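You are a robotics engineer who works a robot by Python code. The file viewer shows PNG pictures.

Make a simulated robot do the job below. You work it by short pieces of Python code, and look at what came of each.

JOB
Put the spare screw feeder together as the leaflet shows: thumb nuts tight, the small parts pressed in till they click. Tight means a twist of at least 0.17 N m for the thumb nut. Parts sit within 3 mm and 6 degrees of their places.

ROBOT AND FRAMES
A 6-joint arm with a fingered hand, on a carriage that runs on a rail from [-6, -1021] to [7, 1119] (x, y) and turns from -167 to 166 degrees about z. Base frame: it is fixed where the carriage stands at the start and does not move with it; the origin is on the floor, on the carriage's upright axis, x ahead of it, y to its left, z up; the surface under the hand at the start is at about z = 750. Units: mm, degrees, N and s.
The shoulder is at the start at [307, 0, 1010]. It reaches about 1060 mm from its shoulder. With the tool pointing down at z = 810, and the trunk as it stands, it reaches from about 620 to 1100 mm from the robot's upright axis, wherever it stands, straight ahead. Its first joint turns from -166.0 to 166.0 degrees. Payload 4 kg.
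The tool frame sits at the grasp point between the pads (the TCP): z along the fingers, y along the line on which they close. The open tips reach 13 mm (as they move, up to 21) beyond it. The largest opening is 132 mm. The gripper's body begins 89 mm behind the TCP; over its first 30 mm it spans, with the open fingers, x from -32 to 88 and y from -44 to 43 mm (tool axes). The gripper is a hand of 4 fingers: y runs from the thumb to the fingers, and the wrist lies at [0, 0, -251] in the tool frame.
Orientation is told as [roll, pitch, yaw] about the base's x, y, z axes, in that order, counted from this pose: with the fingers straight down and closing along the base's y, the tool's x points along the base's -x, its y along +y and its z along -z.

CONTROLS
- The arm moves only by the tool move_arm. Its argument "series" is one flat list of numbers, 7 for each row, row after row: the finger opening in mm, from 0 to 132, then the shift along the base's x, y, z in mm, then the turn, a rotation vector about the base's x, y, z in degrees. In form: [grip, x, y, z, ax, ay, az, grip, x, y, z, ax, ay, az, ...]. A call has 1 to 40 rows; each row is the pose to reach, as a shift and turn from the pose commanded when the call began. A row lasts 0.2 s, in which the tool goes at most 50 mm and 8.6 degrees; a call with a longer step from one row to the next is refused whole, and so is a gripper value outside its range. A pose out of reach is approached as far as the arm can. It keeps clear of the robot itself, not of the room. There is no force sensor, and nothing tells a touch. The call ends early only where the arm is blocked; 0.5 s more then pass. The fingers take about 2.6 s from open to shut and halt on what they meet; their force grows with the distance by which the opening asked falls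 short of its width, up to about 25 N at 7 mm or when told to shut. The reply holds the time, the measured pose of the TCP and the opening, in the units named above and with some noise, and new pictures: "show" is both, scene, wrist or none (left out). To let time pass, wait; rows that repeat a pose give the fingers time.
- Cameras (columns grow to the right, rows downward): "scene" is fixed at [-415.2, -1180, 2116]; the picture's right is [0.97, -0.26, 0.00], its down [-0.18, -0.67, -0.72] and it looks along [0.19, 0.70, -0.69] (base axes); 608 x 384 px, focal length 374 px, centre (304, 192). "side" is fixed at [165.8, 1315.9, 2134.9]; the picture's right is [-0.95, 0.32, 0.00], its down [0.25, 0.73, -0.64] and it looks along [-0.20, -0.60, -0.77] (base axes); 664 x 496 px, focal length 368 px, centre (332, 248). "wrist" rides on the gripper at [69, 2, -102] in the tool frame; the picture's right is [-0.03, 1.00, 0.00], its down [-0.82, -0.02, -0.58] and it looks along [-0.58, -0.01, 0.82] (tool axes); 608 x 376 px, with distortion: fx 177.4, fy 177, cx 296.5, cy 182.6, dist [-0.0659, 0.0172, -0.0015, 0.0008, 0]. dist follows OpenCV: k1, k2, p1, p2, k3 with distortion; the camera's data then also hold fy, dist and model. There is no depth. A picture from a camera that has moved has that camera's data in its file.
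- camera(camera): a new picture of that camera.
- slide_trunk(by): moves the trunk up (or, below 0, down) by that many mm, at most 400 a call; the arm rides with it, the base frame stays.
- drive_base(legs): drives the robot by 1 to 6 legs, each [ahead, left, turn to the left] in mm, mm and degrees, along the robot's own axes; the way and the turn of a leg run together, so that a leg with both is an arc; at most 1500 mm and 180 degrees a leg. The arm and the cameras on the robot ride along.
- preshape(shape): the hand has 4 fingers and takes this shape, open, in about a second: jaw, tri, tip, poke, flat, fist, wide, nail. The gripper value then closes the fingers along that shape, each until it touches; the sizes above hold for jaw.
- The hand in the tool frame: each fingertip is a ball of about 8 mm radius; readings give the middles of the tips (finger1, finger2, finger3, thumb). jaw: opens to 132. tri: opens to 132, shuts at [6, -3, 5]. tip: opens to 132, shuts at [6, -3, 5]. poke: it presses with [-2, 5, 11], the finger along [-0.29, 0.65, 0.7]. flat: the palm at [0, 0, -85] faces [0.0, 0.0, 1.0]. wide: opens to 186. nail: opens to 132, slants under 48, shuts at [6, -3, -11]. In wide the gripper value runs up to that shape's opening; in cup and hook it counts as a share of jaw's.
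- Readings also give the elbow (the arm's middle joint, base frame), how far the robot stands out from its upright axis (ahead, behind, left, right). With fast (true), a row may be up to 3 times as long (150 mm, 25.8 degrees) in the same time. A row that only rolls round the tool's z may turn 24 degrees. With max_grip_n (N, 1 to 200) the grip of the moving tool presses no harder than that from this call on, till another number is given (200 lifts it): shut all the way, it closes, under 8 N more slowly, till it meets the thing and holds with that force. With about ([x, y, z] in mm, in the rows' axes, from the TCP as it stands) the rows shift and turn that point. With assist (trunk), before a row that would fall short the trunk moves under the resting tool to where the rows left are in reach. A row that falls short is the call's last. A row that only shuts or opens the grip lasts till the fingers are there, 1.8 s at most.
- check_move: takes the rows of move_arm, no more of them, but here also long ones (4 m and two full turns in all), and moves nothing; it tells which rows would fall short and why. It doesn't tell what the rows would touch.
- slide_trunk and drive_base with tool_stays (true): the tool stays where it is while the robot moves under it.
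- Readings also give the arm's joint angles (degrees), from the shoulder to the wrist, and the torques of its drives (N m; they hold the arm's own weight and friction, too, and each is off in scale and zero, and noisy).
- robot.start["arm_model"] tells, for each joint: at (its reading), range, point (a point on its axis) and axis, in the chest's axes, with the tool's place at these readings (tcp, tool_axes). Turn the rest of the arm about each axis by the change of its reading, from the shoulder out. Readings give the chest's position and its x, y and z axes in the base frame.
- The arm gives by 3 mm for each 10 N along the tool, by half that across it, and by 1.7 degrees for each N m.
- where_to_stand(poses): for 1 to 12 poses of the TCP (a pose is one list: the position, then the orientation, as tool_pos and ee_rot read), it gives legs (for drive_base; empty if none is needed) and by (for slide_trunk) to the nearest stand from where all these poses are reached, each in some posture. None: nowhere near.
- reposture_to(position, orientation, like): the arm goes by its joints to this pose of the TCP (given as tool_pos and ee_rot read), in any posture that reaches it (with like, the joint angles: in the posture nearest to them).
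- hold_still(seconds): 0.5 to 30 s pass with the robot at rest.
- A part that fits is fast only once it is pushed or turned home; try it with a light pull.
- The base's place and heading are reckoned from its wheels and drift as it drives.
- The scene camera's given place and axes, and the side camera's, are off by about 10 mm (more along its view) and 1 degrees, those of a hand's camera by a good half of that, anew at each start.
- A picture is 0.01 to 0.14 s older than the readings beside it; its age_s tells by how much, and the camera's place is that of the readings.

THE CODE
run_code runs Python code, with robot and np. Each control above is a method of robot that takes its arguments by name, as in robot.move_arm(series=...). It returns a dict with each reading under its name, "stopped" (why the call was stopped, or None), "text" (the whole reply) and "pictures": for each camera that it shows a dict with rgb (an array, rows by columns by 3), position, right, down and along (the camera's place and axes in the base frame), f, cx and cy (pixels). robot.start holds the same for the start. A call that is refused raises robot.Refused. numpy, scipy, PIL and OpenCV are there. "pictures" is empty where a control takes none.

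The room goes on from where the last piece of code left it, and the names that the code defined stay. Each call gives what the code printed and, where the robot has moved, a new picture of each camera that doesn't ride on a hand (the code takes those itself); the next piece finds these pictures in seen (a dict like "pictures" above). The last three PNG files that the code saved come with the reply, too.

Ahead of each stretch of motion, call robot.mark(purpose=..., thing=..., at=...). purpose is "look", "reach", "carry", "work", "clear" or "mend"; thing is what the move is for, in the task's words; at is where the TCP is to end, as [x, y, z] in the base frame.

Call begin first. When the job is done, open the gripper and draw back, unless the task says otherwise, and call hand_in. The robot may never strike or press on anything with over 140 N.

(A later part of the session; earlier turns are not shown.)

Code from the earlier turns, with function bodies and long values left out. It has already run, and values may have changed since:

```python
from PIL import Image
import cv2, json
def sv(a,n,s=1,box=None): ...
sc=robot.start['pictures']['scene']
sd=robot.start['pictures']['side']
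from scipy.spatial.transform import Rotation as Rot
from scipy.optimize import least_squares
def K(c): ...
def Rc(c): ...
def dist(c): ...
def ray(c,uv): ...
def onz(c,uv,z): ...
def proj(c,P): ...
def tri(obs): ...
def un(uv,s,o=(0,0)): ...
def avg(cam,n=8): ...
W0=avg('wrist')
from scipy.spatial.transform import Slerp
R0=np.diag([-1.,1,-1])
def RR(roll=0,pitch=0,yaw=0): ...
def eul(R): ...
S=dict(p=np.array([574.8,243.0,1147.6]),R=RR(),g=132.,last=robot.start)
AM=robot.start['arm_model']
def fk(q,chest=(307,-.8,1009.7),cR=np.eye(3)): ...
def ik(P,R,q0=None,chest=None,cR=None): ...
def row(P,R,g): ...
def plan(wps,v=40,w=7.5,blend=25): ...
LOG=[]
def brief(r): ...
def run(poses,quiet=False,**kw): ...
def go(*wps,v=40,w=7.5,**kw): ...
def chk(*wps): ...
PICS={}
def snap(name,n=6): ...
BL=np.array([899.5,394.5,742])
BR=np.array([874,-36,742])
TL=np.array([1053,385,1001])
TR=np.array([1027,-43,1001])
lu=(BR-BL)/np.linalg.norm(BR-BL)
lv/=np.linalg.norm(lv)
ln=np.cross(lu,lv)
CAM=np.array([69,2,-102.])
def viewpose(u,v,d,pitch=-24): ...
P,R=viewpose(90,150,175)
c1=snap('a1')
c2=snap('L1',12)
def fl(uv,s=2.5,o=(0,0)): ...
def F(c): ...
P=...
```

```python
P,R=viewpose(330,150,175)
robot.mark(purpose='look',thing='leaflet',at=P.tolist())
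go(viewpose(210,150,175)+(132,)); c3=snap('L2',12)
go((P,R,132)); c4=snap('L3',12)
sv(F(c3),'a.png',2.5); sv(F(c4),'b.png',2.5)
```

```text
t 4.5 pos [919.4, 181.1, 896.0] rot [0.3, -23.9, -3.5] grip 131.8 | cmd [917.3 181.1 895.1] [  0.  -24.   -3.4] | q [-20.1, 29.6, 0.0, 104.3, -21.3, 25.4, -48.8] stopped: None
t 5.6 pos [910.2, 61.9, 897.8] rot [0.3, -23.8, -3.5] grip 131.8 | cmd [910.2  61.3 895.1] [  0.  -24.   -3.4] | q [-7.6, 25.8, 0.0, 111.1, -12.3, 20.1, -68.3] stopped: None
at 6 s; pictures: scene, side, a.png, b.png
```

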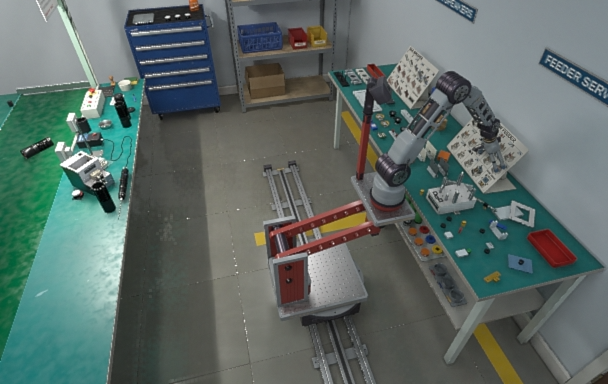

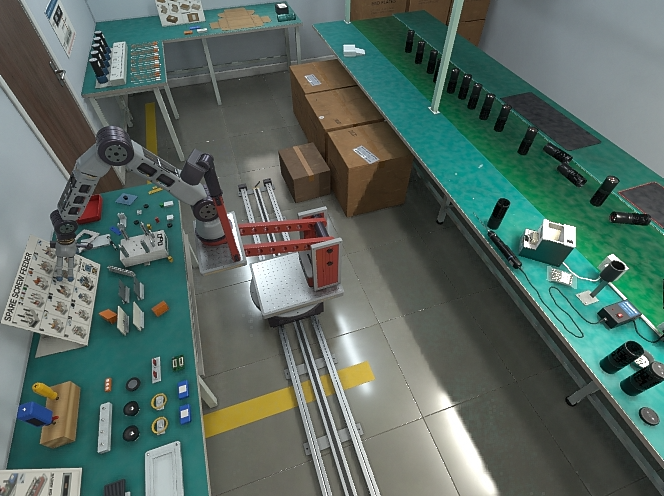

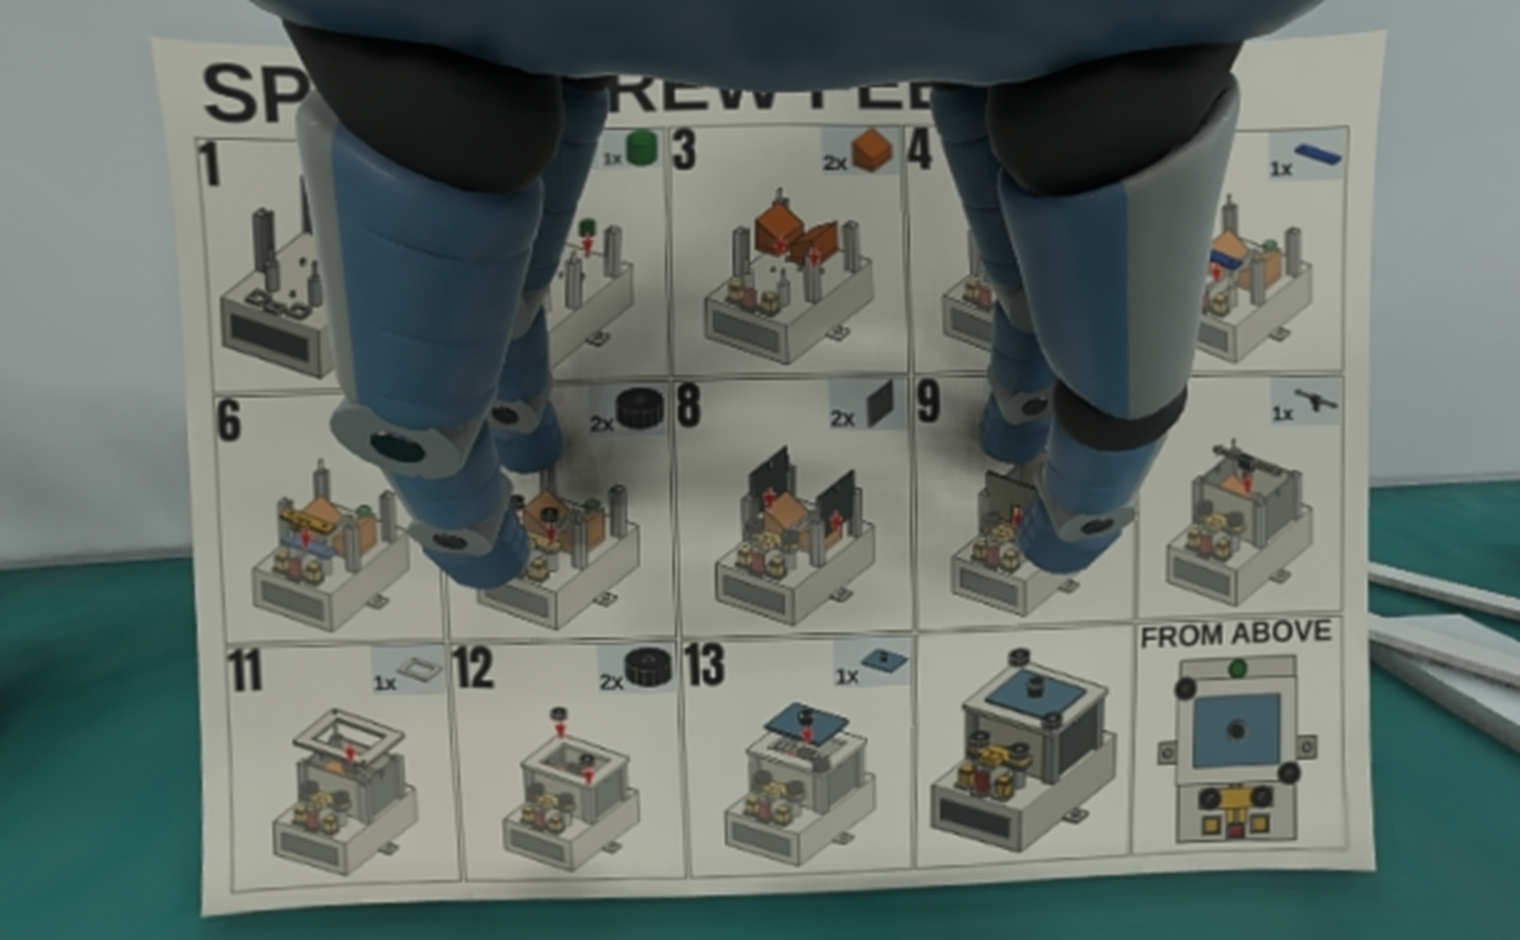

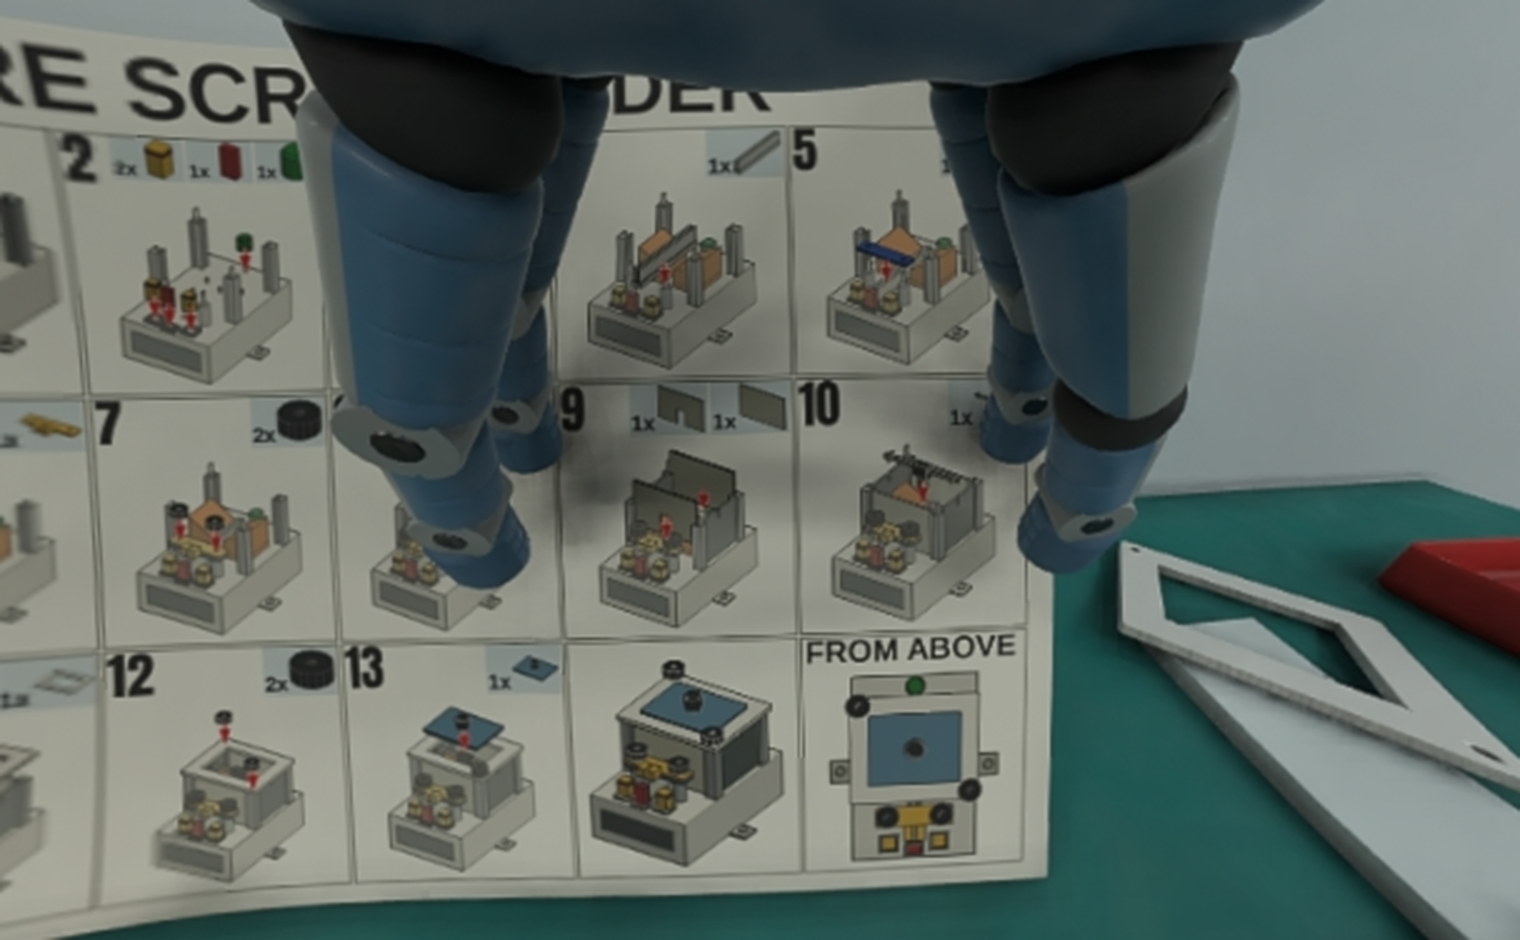

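```python
def sharp(a,s=1.0,k=1.0,gain=1.35):
    f=a.astype(np.float32); b=cv2.GaussianBlur(f,(0,0),s); return np.clip((f+k*(f-b))*gain,0,255).astype(np.uint8)
def mont(items,name,s=8):
    ims=[Image.fromarray(a).crop(b) for a,b in items]; ims=[i.resize((int(i.width*s),int(i.height*s)),Image.BICUBIC) for i in ims]
    W=sum(i.width for i in ims);H=max(i.height for i in ims);o=Image.new('RGB',(W,H));x=0
    for i in ims:o.paste(i,(x,0));x+=i.width
    o.save(name)
A2,A3,A4=sharp(F(c2)),sharp(F(c3)),sharp(F(c4))
mont([(A3,(268,48,364,152)),(A3,(268,150,366,254))],'a.png')
mont([(A4,(222,48,405,152))],'b.png')
mont([(A4,(222,150,412,256))],'c.png')
```

```text
at 6 s; pictures: a.png, b.png, c.png
```

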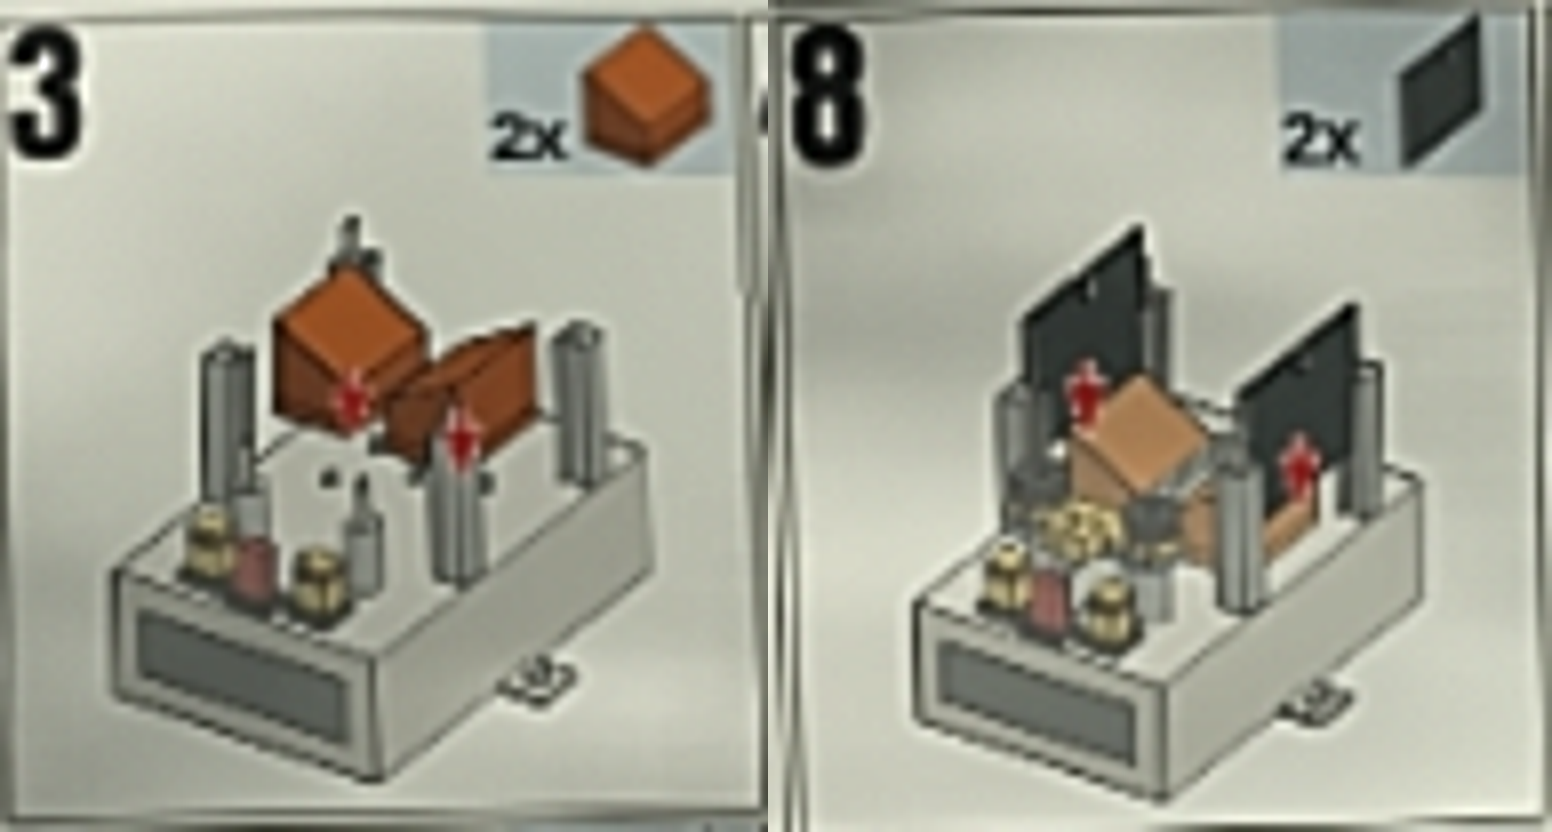

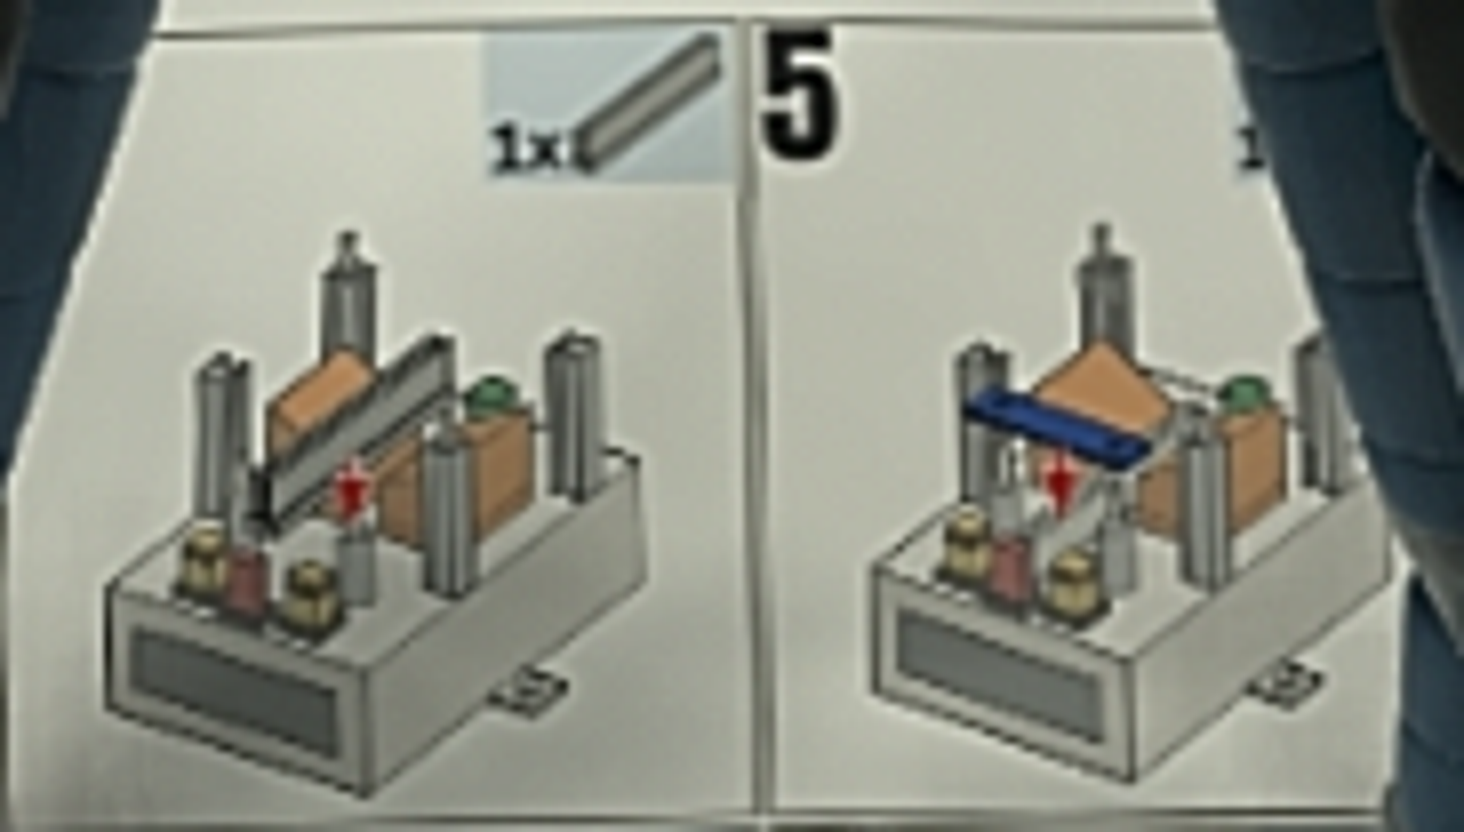

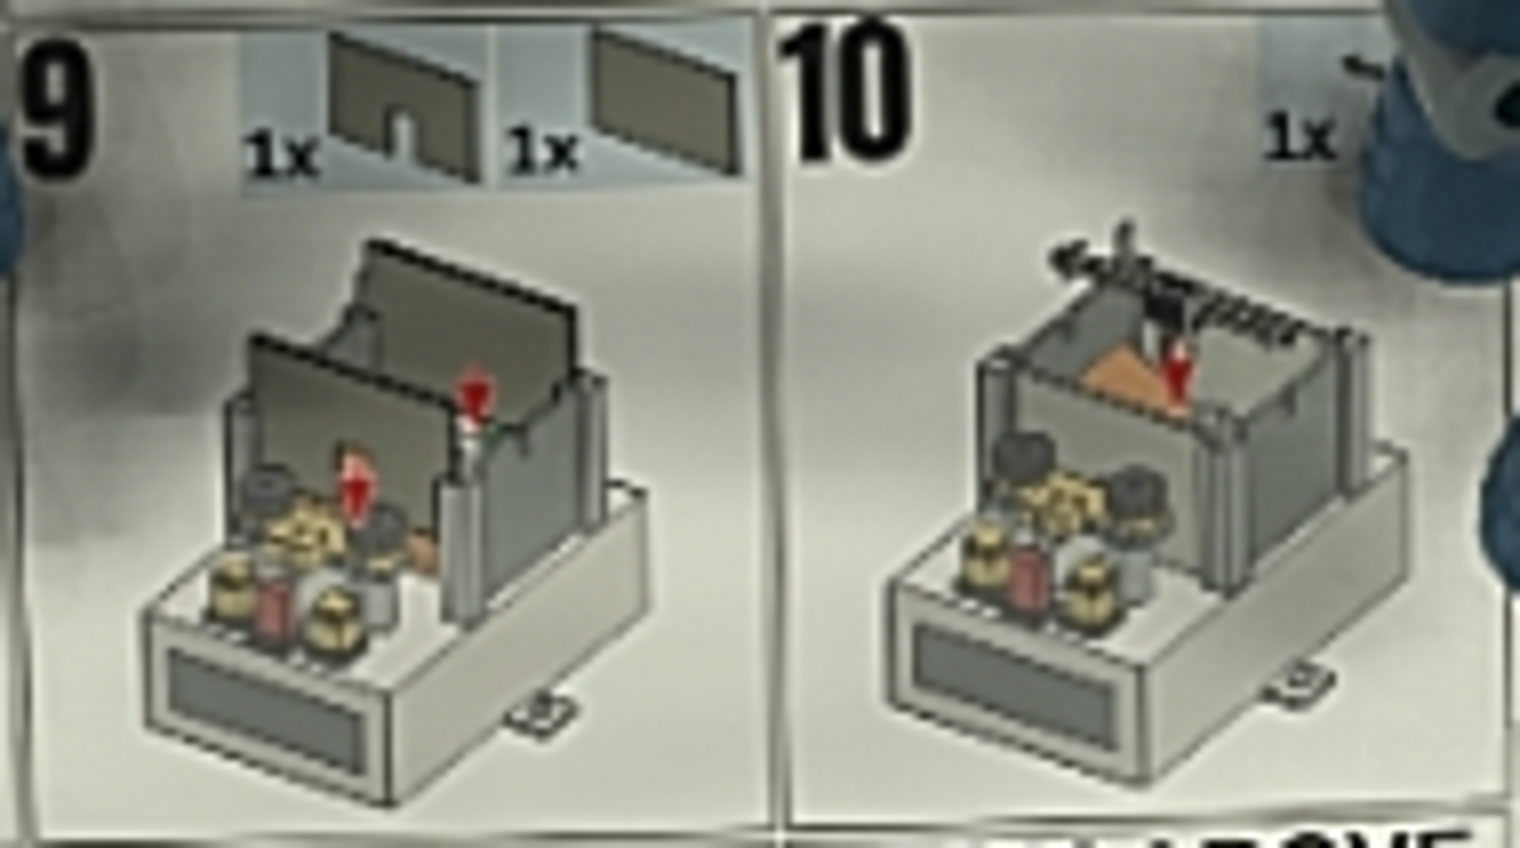

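```python
mont([(A4,(226,252,416,352))],'a.png')
mont([(A3,(452,148,540,248)),(A3,(470,48,545,150))],'b.png',9)
mont([(A2,(222,252,320,350)),(A3,(92,256,186,356))],'c.png')
```

```text
at 6 s; pictures: a.png, b.png, c.png
```

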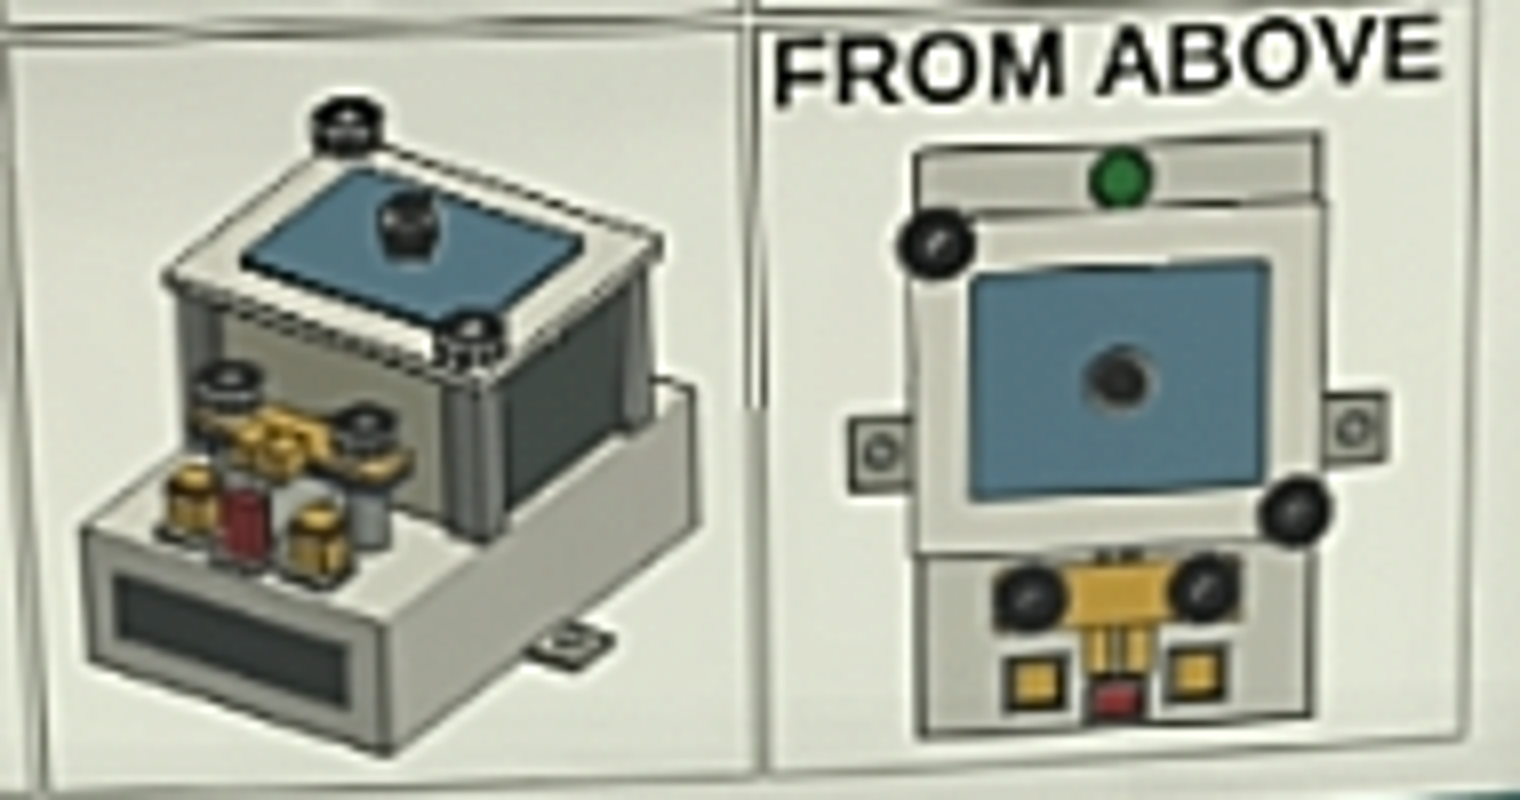

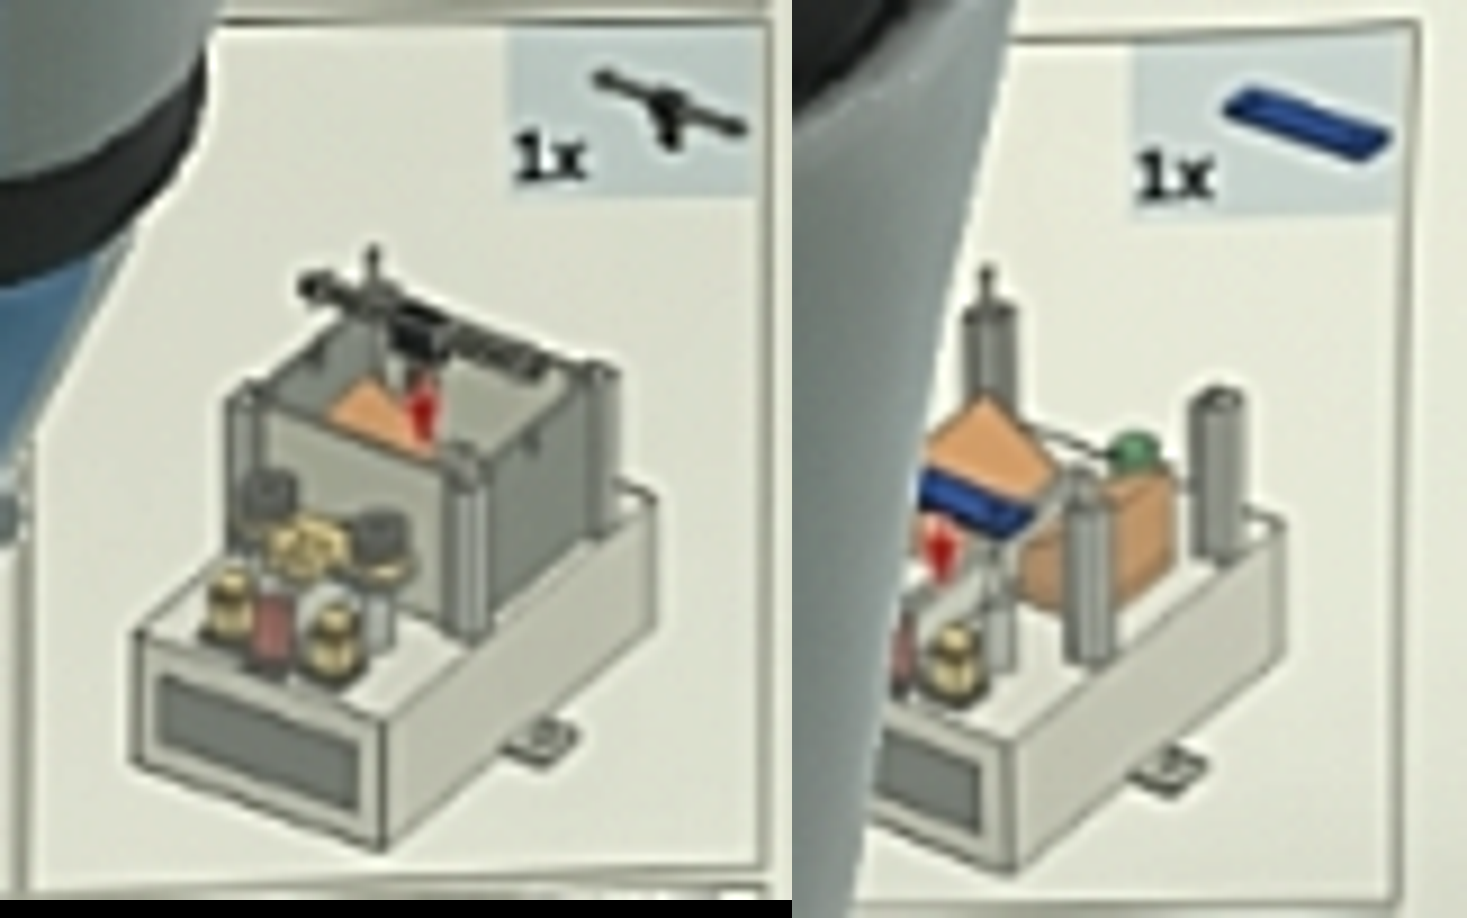

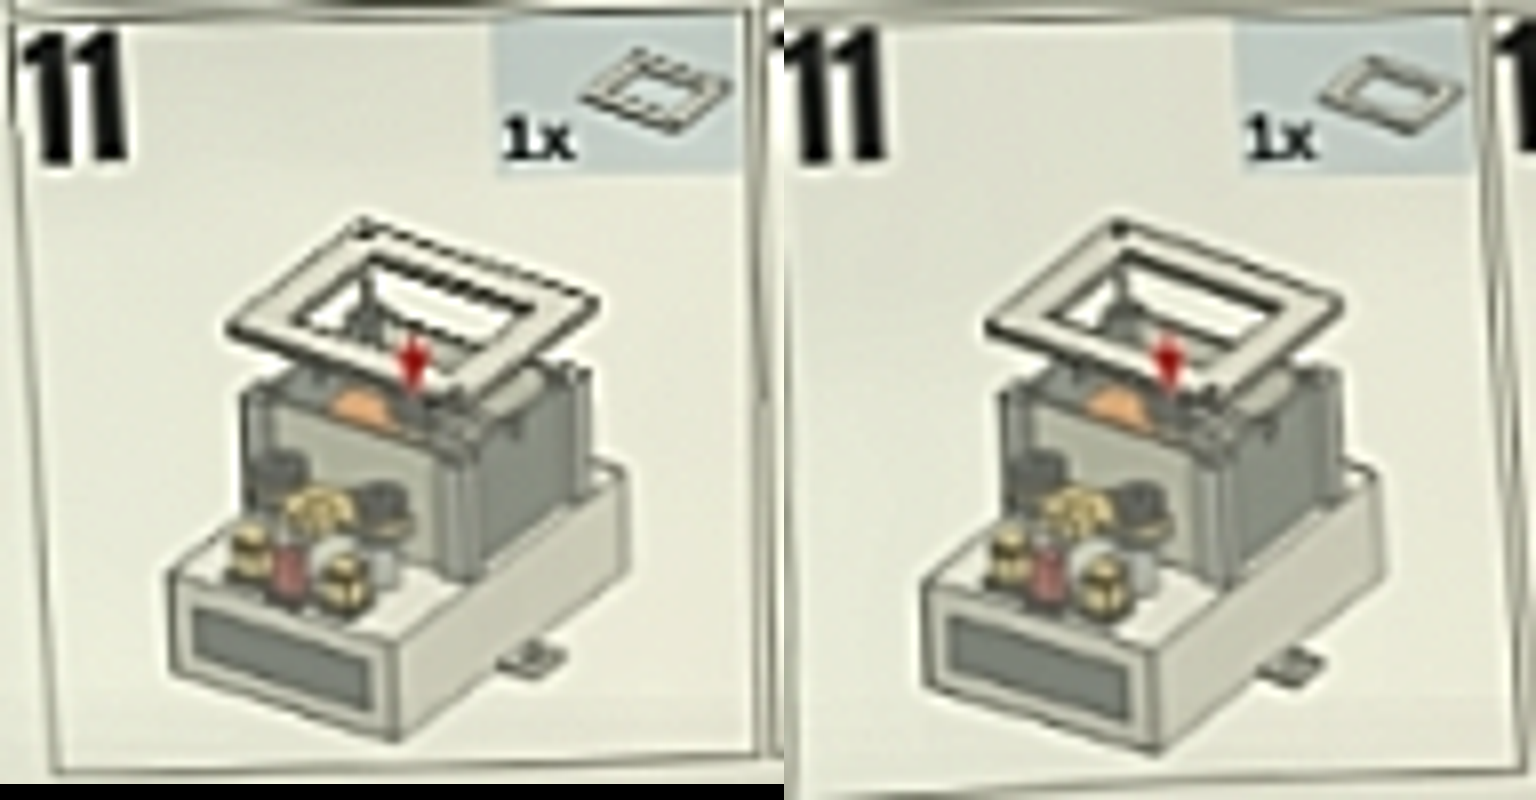

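```python
ps=[robot.camera(camera='wrist') for i in range(10)]
print(ps[0]['text'],ps[0]['taken'])
np.set_printoptions(precision=2,suppress=True,linewidth=170)
print(np.array([np.r_[q['pictures']['wrist']['position'],q['pictures']['wrist']['along']*100] for q in ps]))
for n,c in PICS.items():
    print(n,c['tR'].T@(c['position']-c['tp']), (c['tR'].T@Rc(c).T*100).T.ravel(), '|', c['cmd'][1].T@(c['position']-c['cmd'][0]))
print(S['last']['text'])
for P in([545,45,765],[570,-30,815],[600,-30,830],[520,-200,765],[592,-496,760],[750,-474,770]):
    print(P,ik(P,RR())); chk((P,RR()))
```

```text
taken 
[[807.1   69.7  964.    85.56  -6.19 -51.4 ]
 [807.1   69.7  964.    85.56  -6.19 -51.4 ]
 [807.1   69.7  964.    85.56  -6.19 -51.4 ]
 [807.1   69.7  964.    85.56  -6.19 -51.4 ]
 [807.1   69.7  964.    85.56  -6.19 -51.4 ]
 [807.1   69.7  964.    85.56  -6.19 -51.4 ]
 [807.1   69.7  964.    85.56  -6.19 -51.4 ]
 [807.1   69.7  964.    85.56  -6.19 -51.4 ]
 [807.1   69.7  964.    85.56  -6.19 -51.4 ]
 [807.1   69.7  964.    85.56  -6.19 -51.4 ]]
start [  69.3     1.58 -101.  ] [ -2.55  99.97   0.13 -81.61  -2.01 -57.75 -57.73  -1.58  81.64] | [  69.     2.  -100.9]
a1 [  69.35    1.34 -101.01] [ -2.56  99.97  -0.3  -81.57  -2.26 -57.81 -57.8   -1.24  81.6 ] | [  70.      2.9  -101.87]
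L1 [  68.44    3.   -101.03] [ -2.52  99.97  -0.15 -81.64  -2.14 -57.71 -57.7   -1.33  81.66] | [  68.4     1.98 -102.66]
L2 [  70.      2.5  -102.21] [ -2.51  99.97  -0.1  -81.63  -2.11 -57.72 -57.7   -1.37  81.66] | [  67.6     2.32 -102.3 ]
L3 [  67.88    2.03 -102.28] [ -2.47  99.97  -0.05 -81.61  -2.04 -57.75 -57.74  -1.39  81.64] | [  66.51    2.3  -104.99]
t: 5.6
tool_pos: [910.2, 61.9, 897.8]
ee_rot: [0.3, -23.8, -3.5]
grip_width: 131.8
shape: jaw
fingertips: [[18.3, 73.8, 5.4], [-18.1, 74.2, 5.1], [-17.4, -73.7, 4.5], [18.4, -74.2, 4.3]]
joint angles: [-7.6, 25.8, 0.0, 111.1, -12.3, 20.1, -68.3]
joint torques: [0.14, -18.99, 0.5, -7.52, -0.09, -0.25, -0.11]
elbow: [525.8, 29.9, 1373.9]
joints allow a turn about the tool's z of: [240.0, -100.0]
trunk travel left (down, up): [-325.0, 303.0]
robot x, y, heading: [0.8, -2.0, -0.1]
stands out: [945.0, 300.0, 1350.0, 1252.0]
chest position: [307.0, -0.7, 1009.7]
chest axes: [[1.0, 0.0002, 0.0], [-0.0002, 1.0, 0.0], [0.0, 0.0, 1.0]]
[545, 45, 765] (array([-10.86,  21.08,   0.  , 157.02,  -0.13,   1.9 , -79.  ]), np.float64(0.0))
would fall short: row 1 (row 1: joint 3 at its end (1 is at the shoulder); short by 96.0 mm and 6.0 degrees; the last pose is in reach with the trunk moved by 150.0 mm; with assist the robot looks for a place from which the rows are in reach)
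fingertips at the last pose, as now bent (base frame): [[527.0, 119.0, 761.0], [563.0, 119.0, 761.0], [563.0, -29.0, 761.0], [527.0, -29.0, 761.0]]
[570, -30, 815] (array([  6.37,  11.47,   0.  , 152.7 ,  -0.01,  15.83, -96.35]), np.float64(0.0))
would fall short: row 1 (row 1: joint 3 at its end (1 is at the shoulder); short by 58.0 mm and 4.0 degrees; the last pose is in reach with the trunk moved by -150.0 mm; with assist the robot looks for a place from which the rows are in reach)
fingertips at the last pose, as now bent (base frame): [[552.0, 44.0, 811.0], [588.0, 44.0, 811.0], [588.0, -104.0, 811.0], [552.0, -104.0, 811.0]]
[600, -30, 830] (array([  5.72,  11.21,   0.  , 147.68,  -0.01,  21.1 , -95.7 ]), np.float64(0.0))
would fall short: row 1 (row 1: joint 3 at its end (1 is at the shoulder); short by 9.0 mm and 0.0 degrees; the last pose is in reach with the trunk moved by -50.0 mm; with assist the robot looks for a place from which the rows are in reach)
fingertips at the last pose, as now bent (base frame): [[582.0, 44.0, 826.0], [618.0, 44.0, 826.0], [618.0, -104.0, 826.0], [582.0, -104.0, 826.0]]
[520, -200, 765] (array([  43.13,   23.09,    0.  ,  149.42,  180.01,   -7.49, -313.13]), np.float64(0.0))
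would fall short: row 1 (row 1: joint 3 at its end (1 is at the shoulder); short by 86.0 mm and 3.0 degrees; the last pose is in reach with the trunk moved by 100.0 mm; with assist the robot looks for a place from which the rows are in reach)
fingertips at the last pose, as now bent (base frame): [[502.0, -126.0, 761.0], [538.0, -126.0, 761.0], [538.0, -274.0, 761.0], [502.0, -274.0, 761.0]]
[592, -496, 760] (array([  60.1 ,   43.  ,    0.  ,  101.08,   -0.  ,   35.91, -150.08]), np.float64(0.0))
every row is in reach
fingertips at the last pose, as now bent (base frame): [[574.0, -422.0, 756.0], [610.0, -422.0, 756.0], [610.0, -570.0, 756.0], [574.0, -570.0, 756.0]]
[750, -474, 770] (array([  46.91,   49.75,    0.  ,   84.13,    0.  ,   46.12, -136.89]), np.float64(0.0))
every row is in reach
fingertips at the last pose, as now bent (base frame): [[732.0, -400.0, 766.0], [768.0, -400.0, 766.0], [768.0, -548.0, 766.0], [732.0, -548.0, 766.0]]
at 6 s; pictures: scene, side
```

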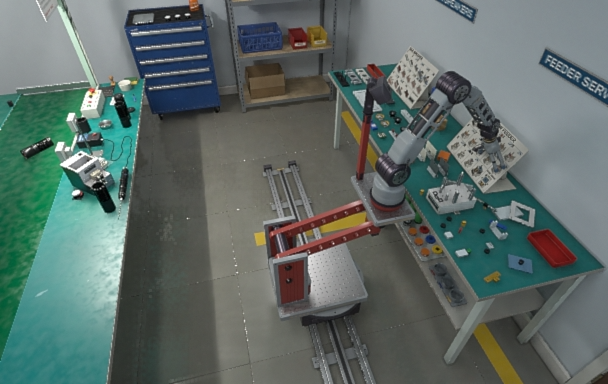

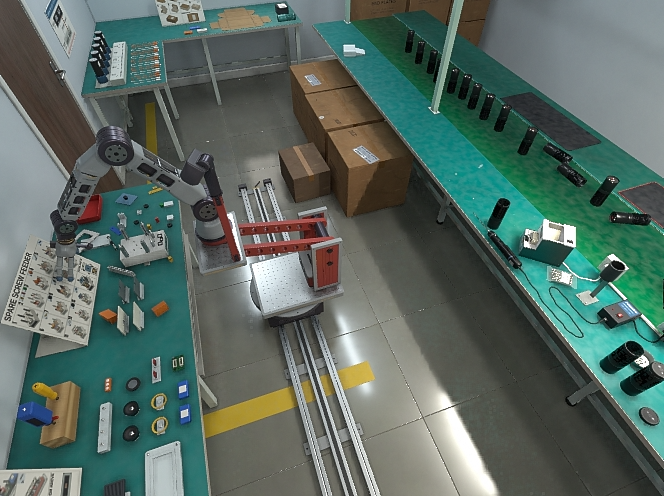

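```python
a=robot.camera(camera='wrist')['pictures']['wrist']['rgb'].astype(float);b=robot.camera(camera='wrist')['pictures']['wrist']['rgb'].astype(float);print((a-b).std())
print(tri([(W0,un((697,6),2.5)),(sd,un((1005,520),5,(0,170)))]))
print(tri([(W0,un((255,30),2.5)),(sc,un((172,680),5,(380,80)))]))
for uv in[(100,150),(400,140),(700,127),(1100,115)]: print(onz(W0,un(uv,2.5),750))
poses=[[545,45,765,0,0,0],[520,-200,765,0,0,0],[530,-100,860,0,0,0],[592,-496,760,0,0,-60],[750,-474,770,0,0,-60],[930,-200,780,0,0,-30],[815,291,780,0,0,0],[604,320,780,0,0,0],[560,-30,900,0,0,0]]
r=robot.where_to_stand(poses=poses); print(r['text'])
sv(seen['scene']['rgb'],'a.png',4,(240,130,480,360)); sv(seen['side']['rgb'],'b.png',4,(130,170,380,360))
```

```text
1.694717759634663
(array([414.17, 215.41, 790.96]), [4.5, 4.5])
(array([ 411.96, -131.58,  791.06]), [1.1, 1.1])
[ 484.23 -368.99  750.  ]
[481.68 -78.96 750.  ]
[484.76 206.91 750.  ]
[479.91 576.22 750.  ]
legs: [[-0.4, -68.4, 0.0]]
by: -200.0
at 6 s; pictures: scene, side, a.png, b.png
```

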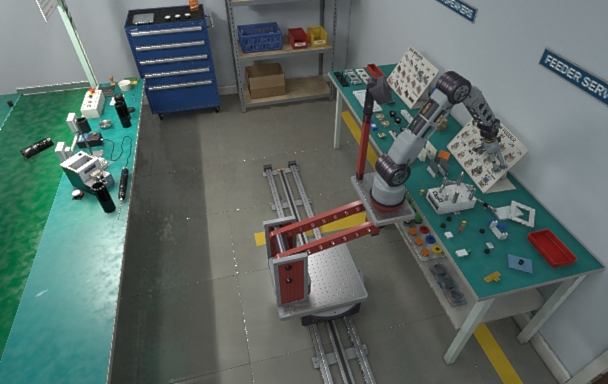

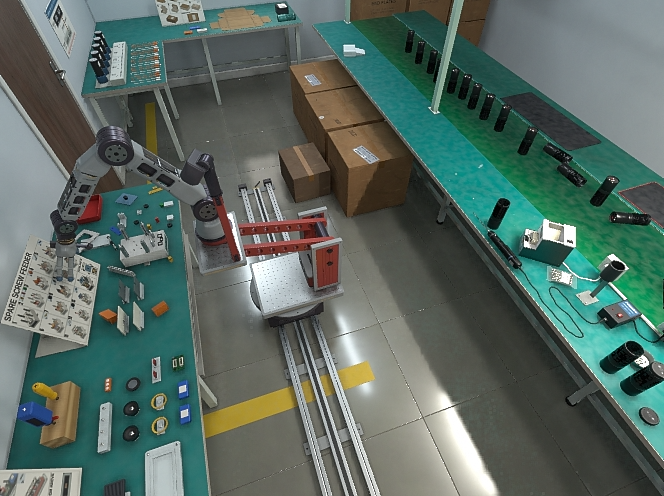

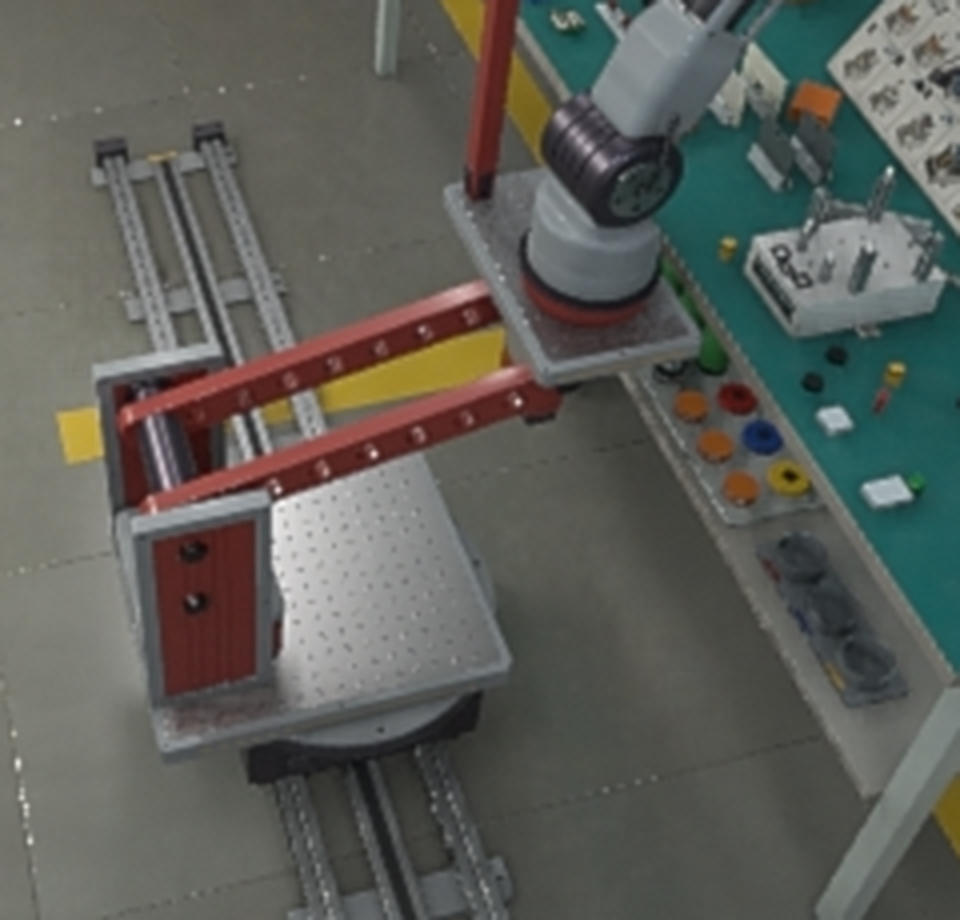

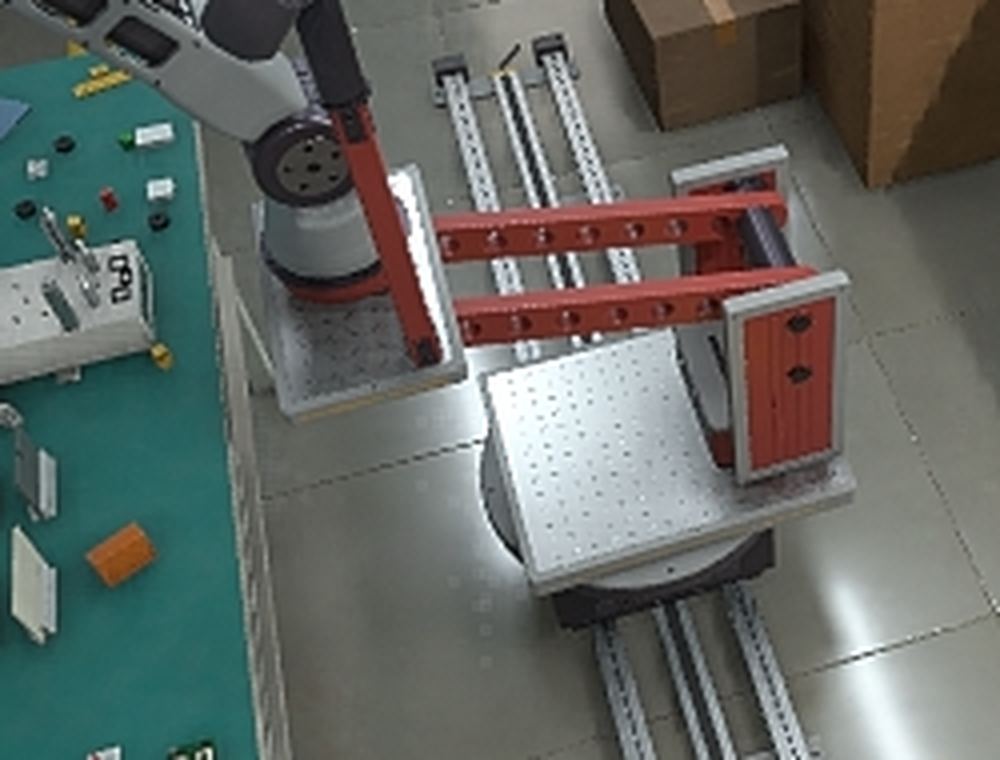

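```python
robot.mark(purpose='reach',thing='yellow sensor block',at=[790,-40,960])
go(([860,40,935],RR(0,-15,-2),132),([790,-40,960],RR(0,0,0),132)); c=snap('b0')
r=robot.drive_base(legs=[[0,-320,0],[0,0,52]],tool_stays=True); print(r['text']); S['last']=r
c=snap('b1'); sv(F(PICS['b0']),'a.png',2.5); sv(F(c),'b.png',2.5)
```

```text
t 7.1 pos [790.2, -40.8, 960.8] rot [0.3, 0.0, 0.1] grip 131.8 | cmd [790. -40. 960.] [-0.  0.  0.] | q [5.0, 16.7, 0.0, 110.1, 0.3, 53.2, -95.3] stopped: None
t: 21.4
tool_pos: [791.2, -37.9, 960.2]
ee_rot: [0.0, 0.2, 0.1]
grip_width: 131.8
shape: jaw
fingertips: [[18.3, 73.8, 5.4], [-18.1, 74.2, 5.1], [-17.4, -73.7, 4.5], [18.4, -74.2, 4.3]]
joint angles: [48.7, 31.4, 0.0, 86.5, -0.2, 62.3, -86.3]
joint torques: [0.61, -22.26, 0.32, -7.94, -0.05, 0.17, -0.12]
elbow: [441.0, -59.3, 1349.9]
trunk travel left (down, up): [-325.0, 303.0]
robot x, y, heading: [-2.5, -321.4, 52.3]
stands out: [1406.0, 820.0, 1116.0, 668.0]
chest position: [186.6, -76.8, 1010.3]
chest axes: [[0.6107, 0.7918, 0.0], [-0.7918, 0.6107, 0.0], [0.0, 0.0, 1.0]]
at 21 s; pictures: scene, side, a.png, b.png
```

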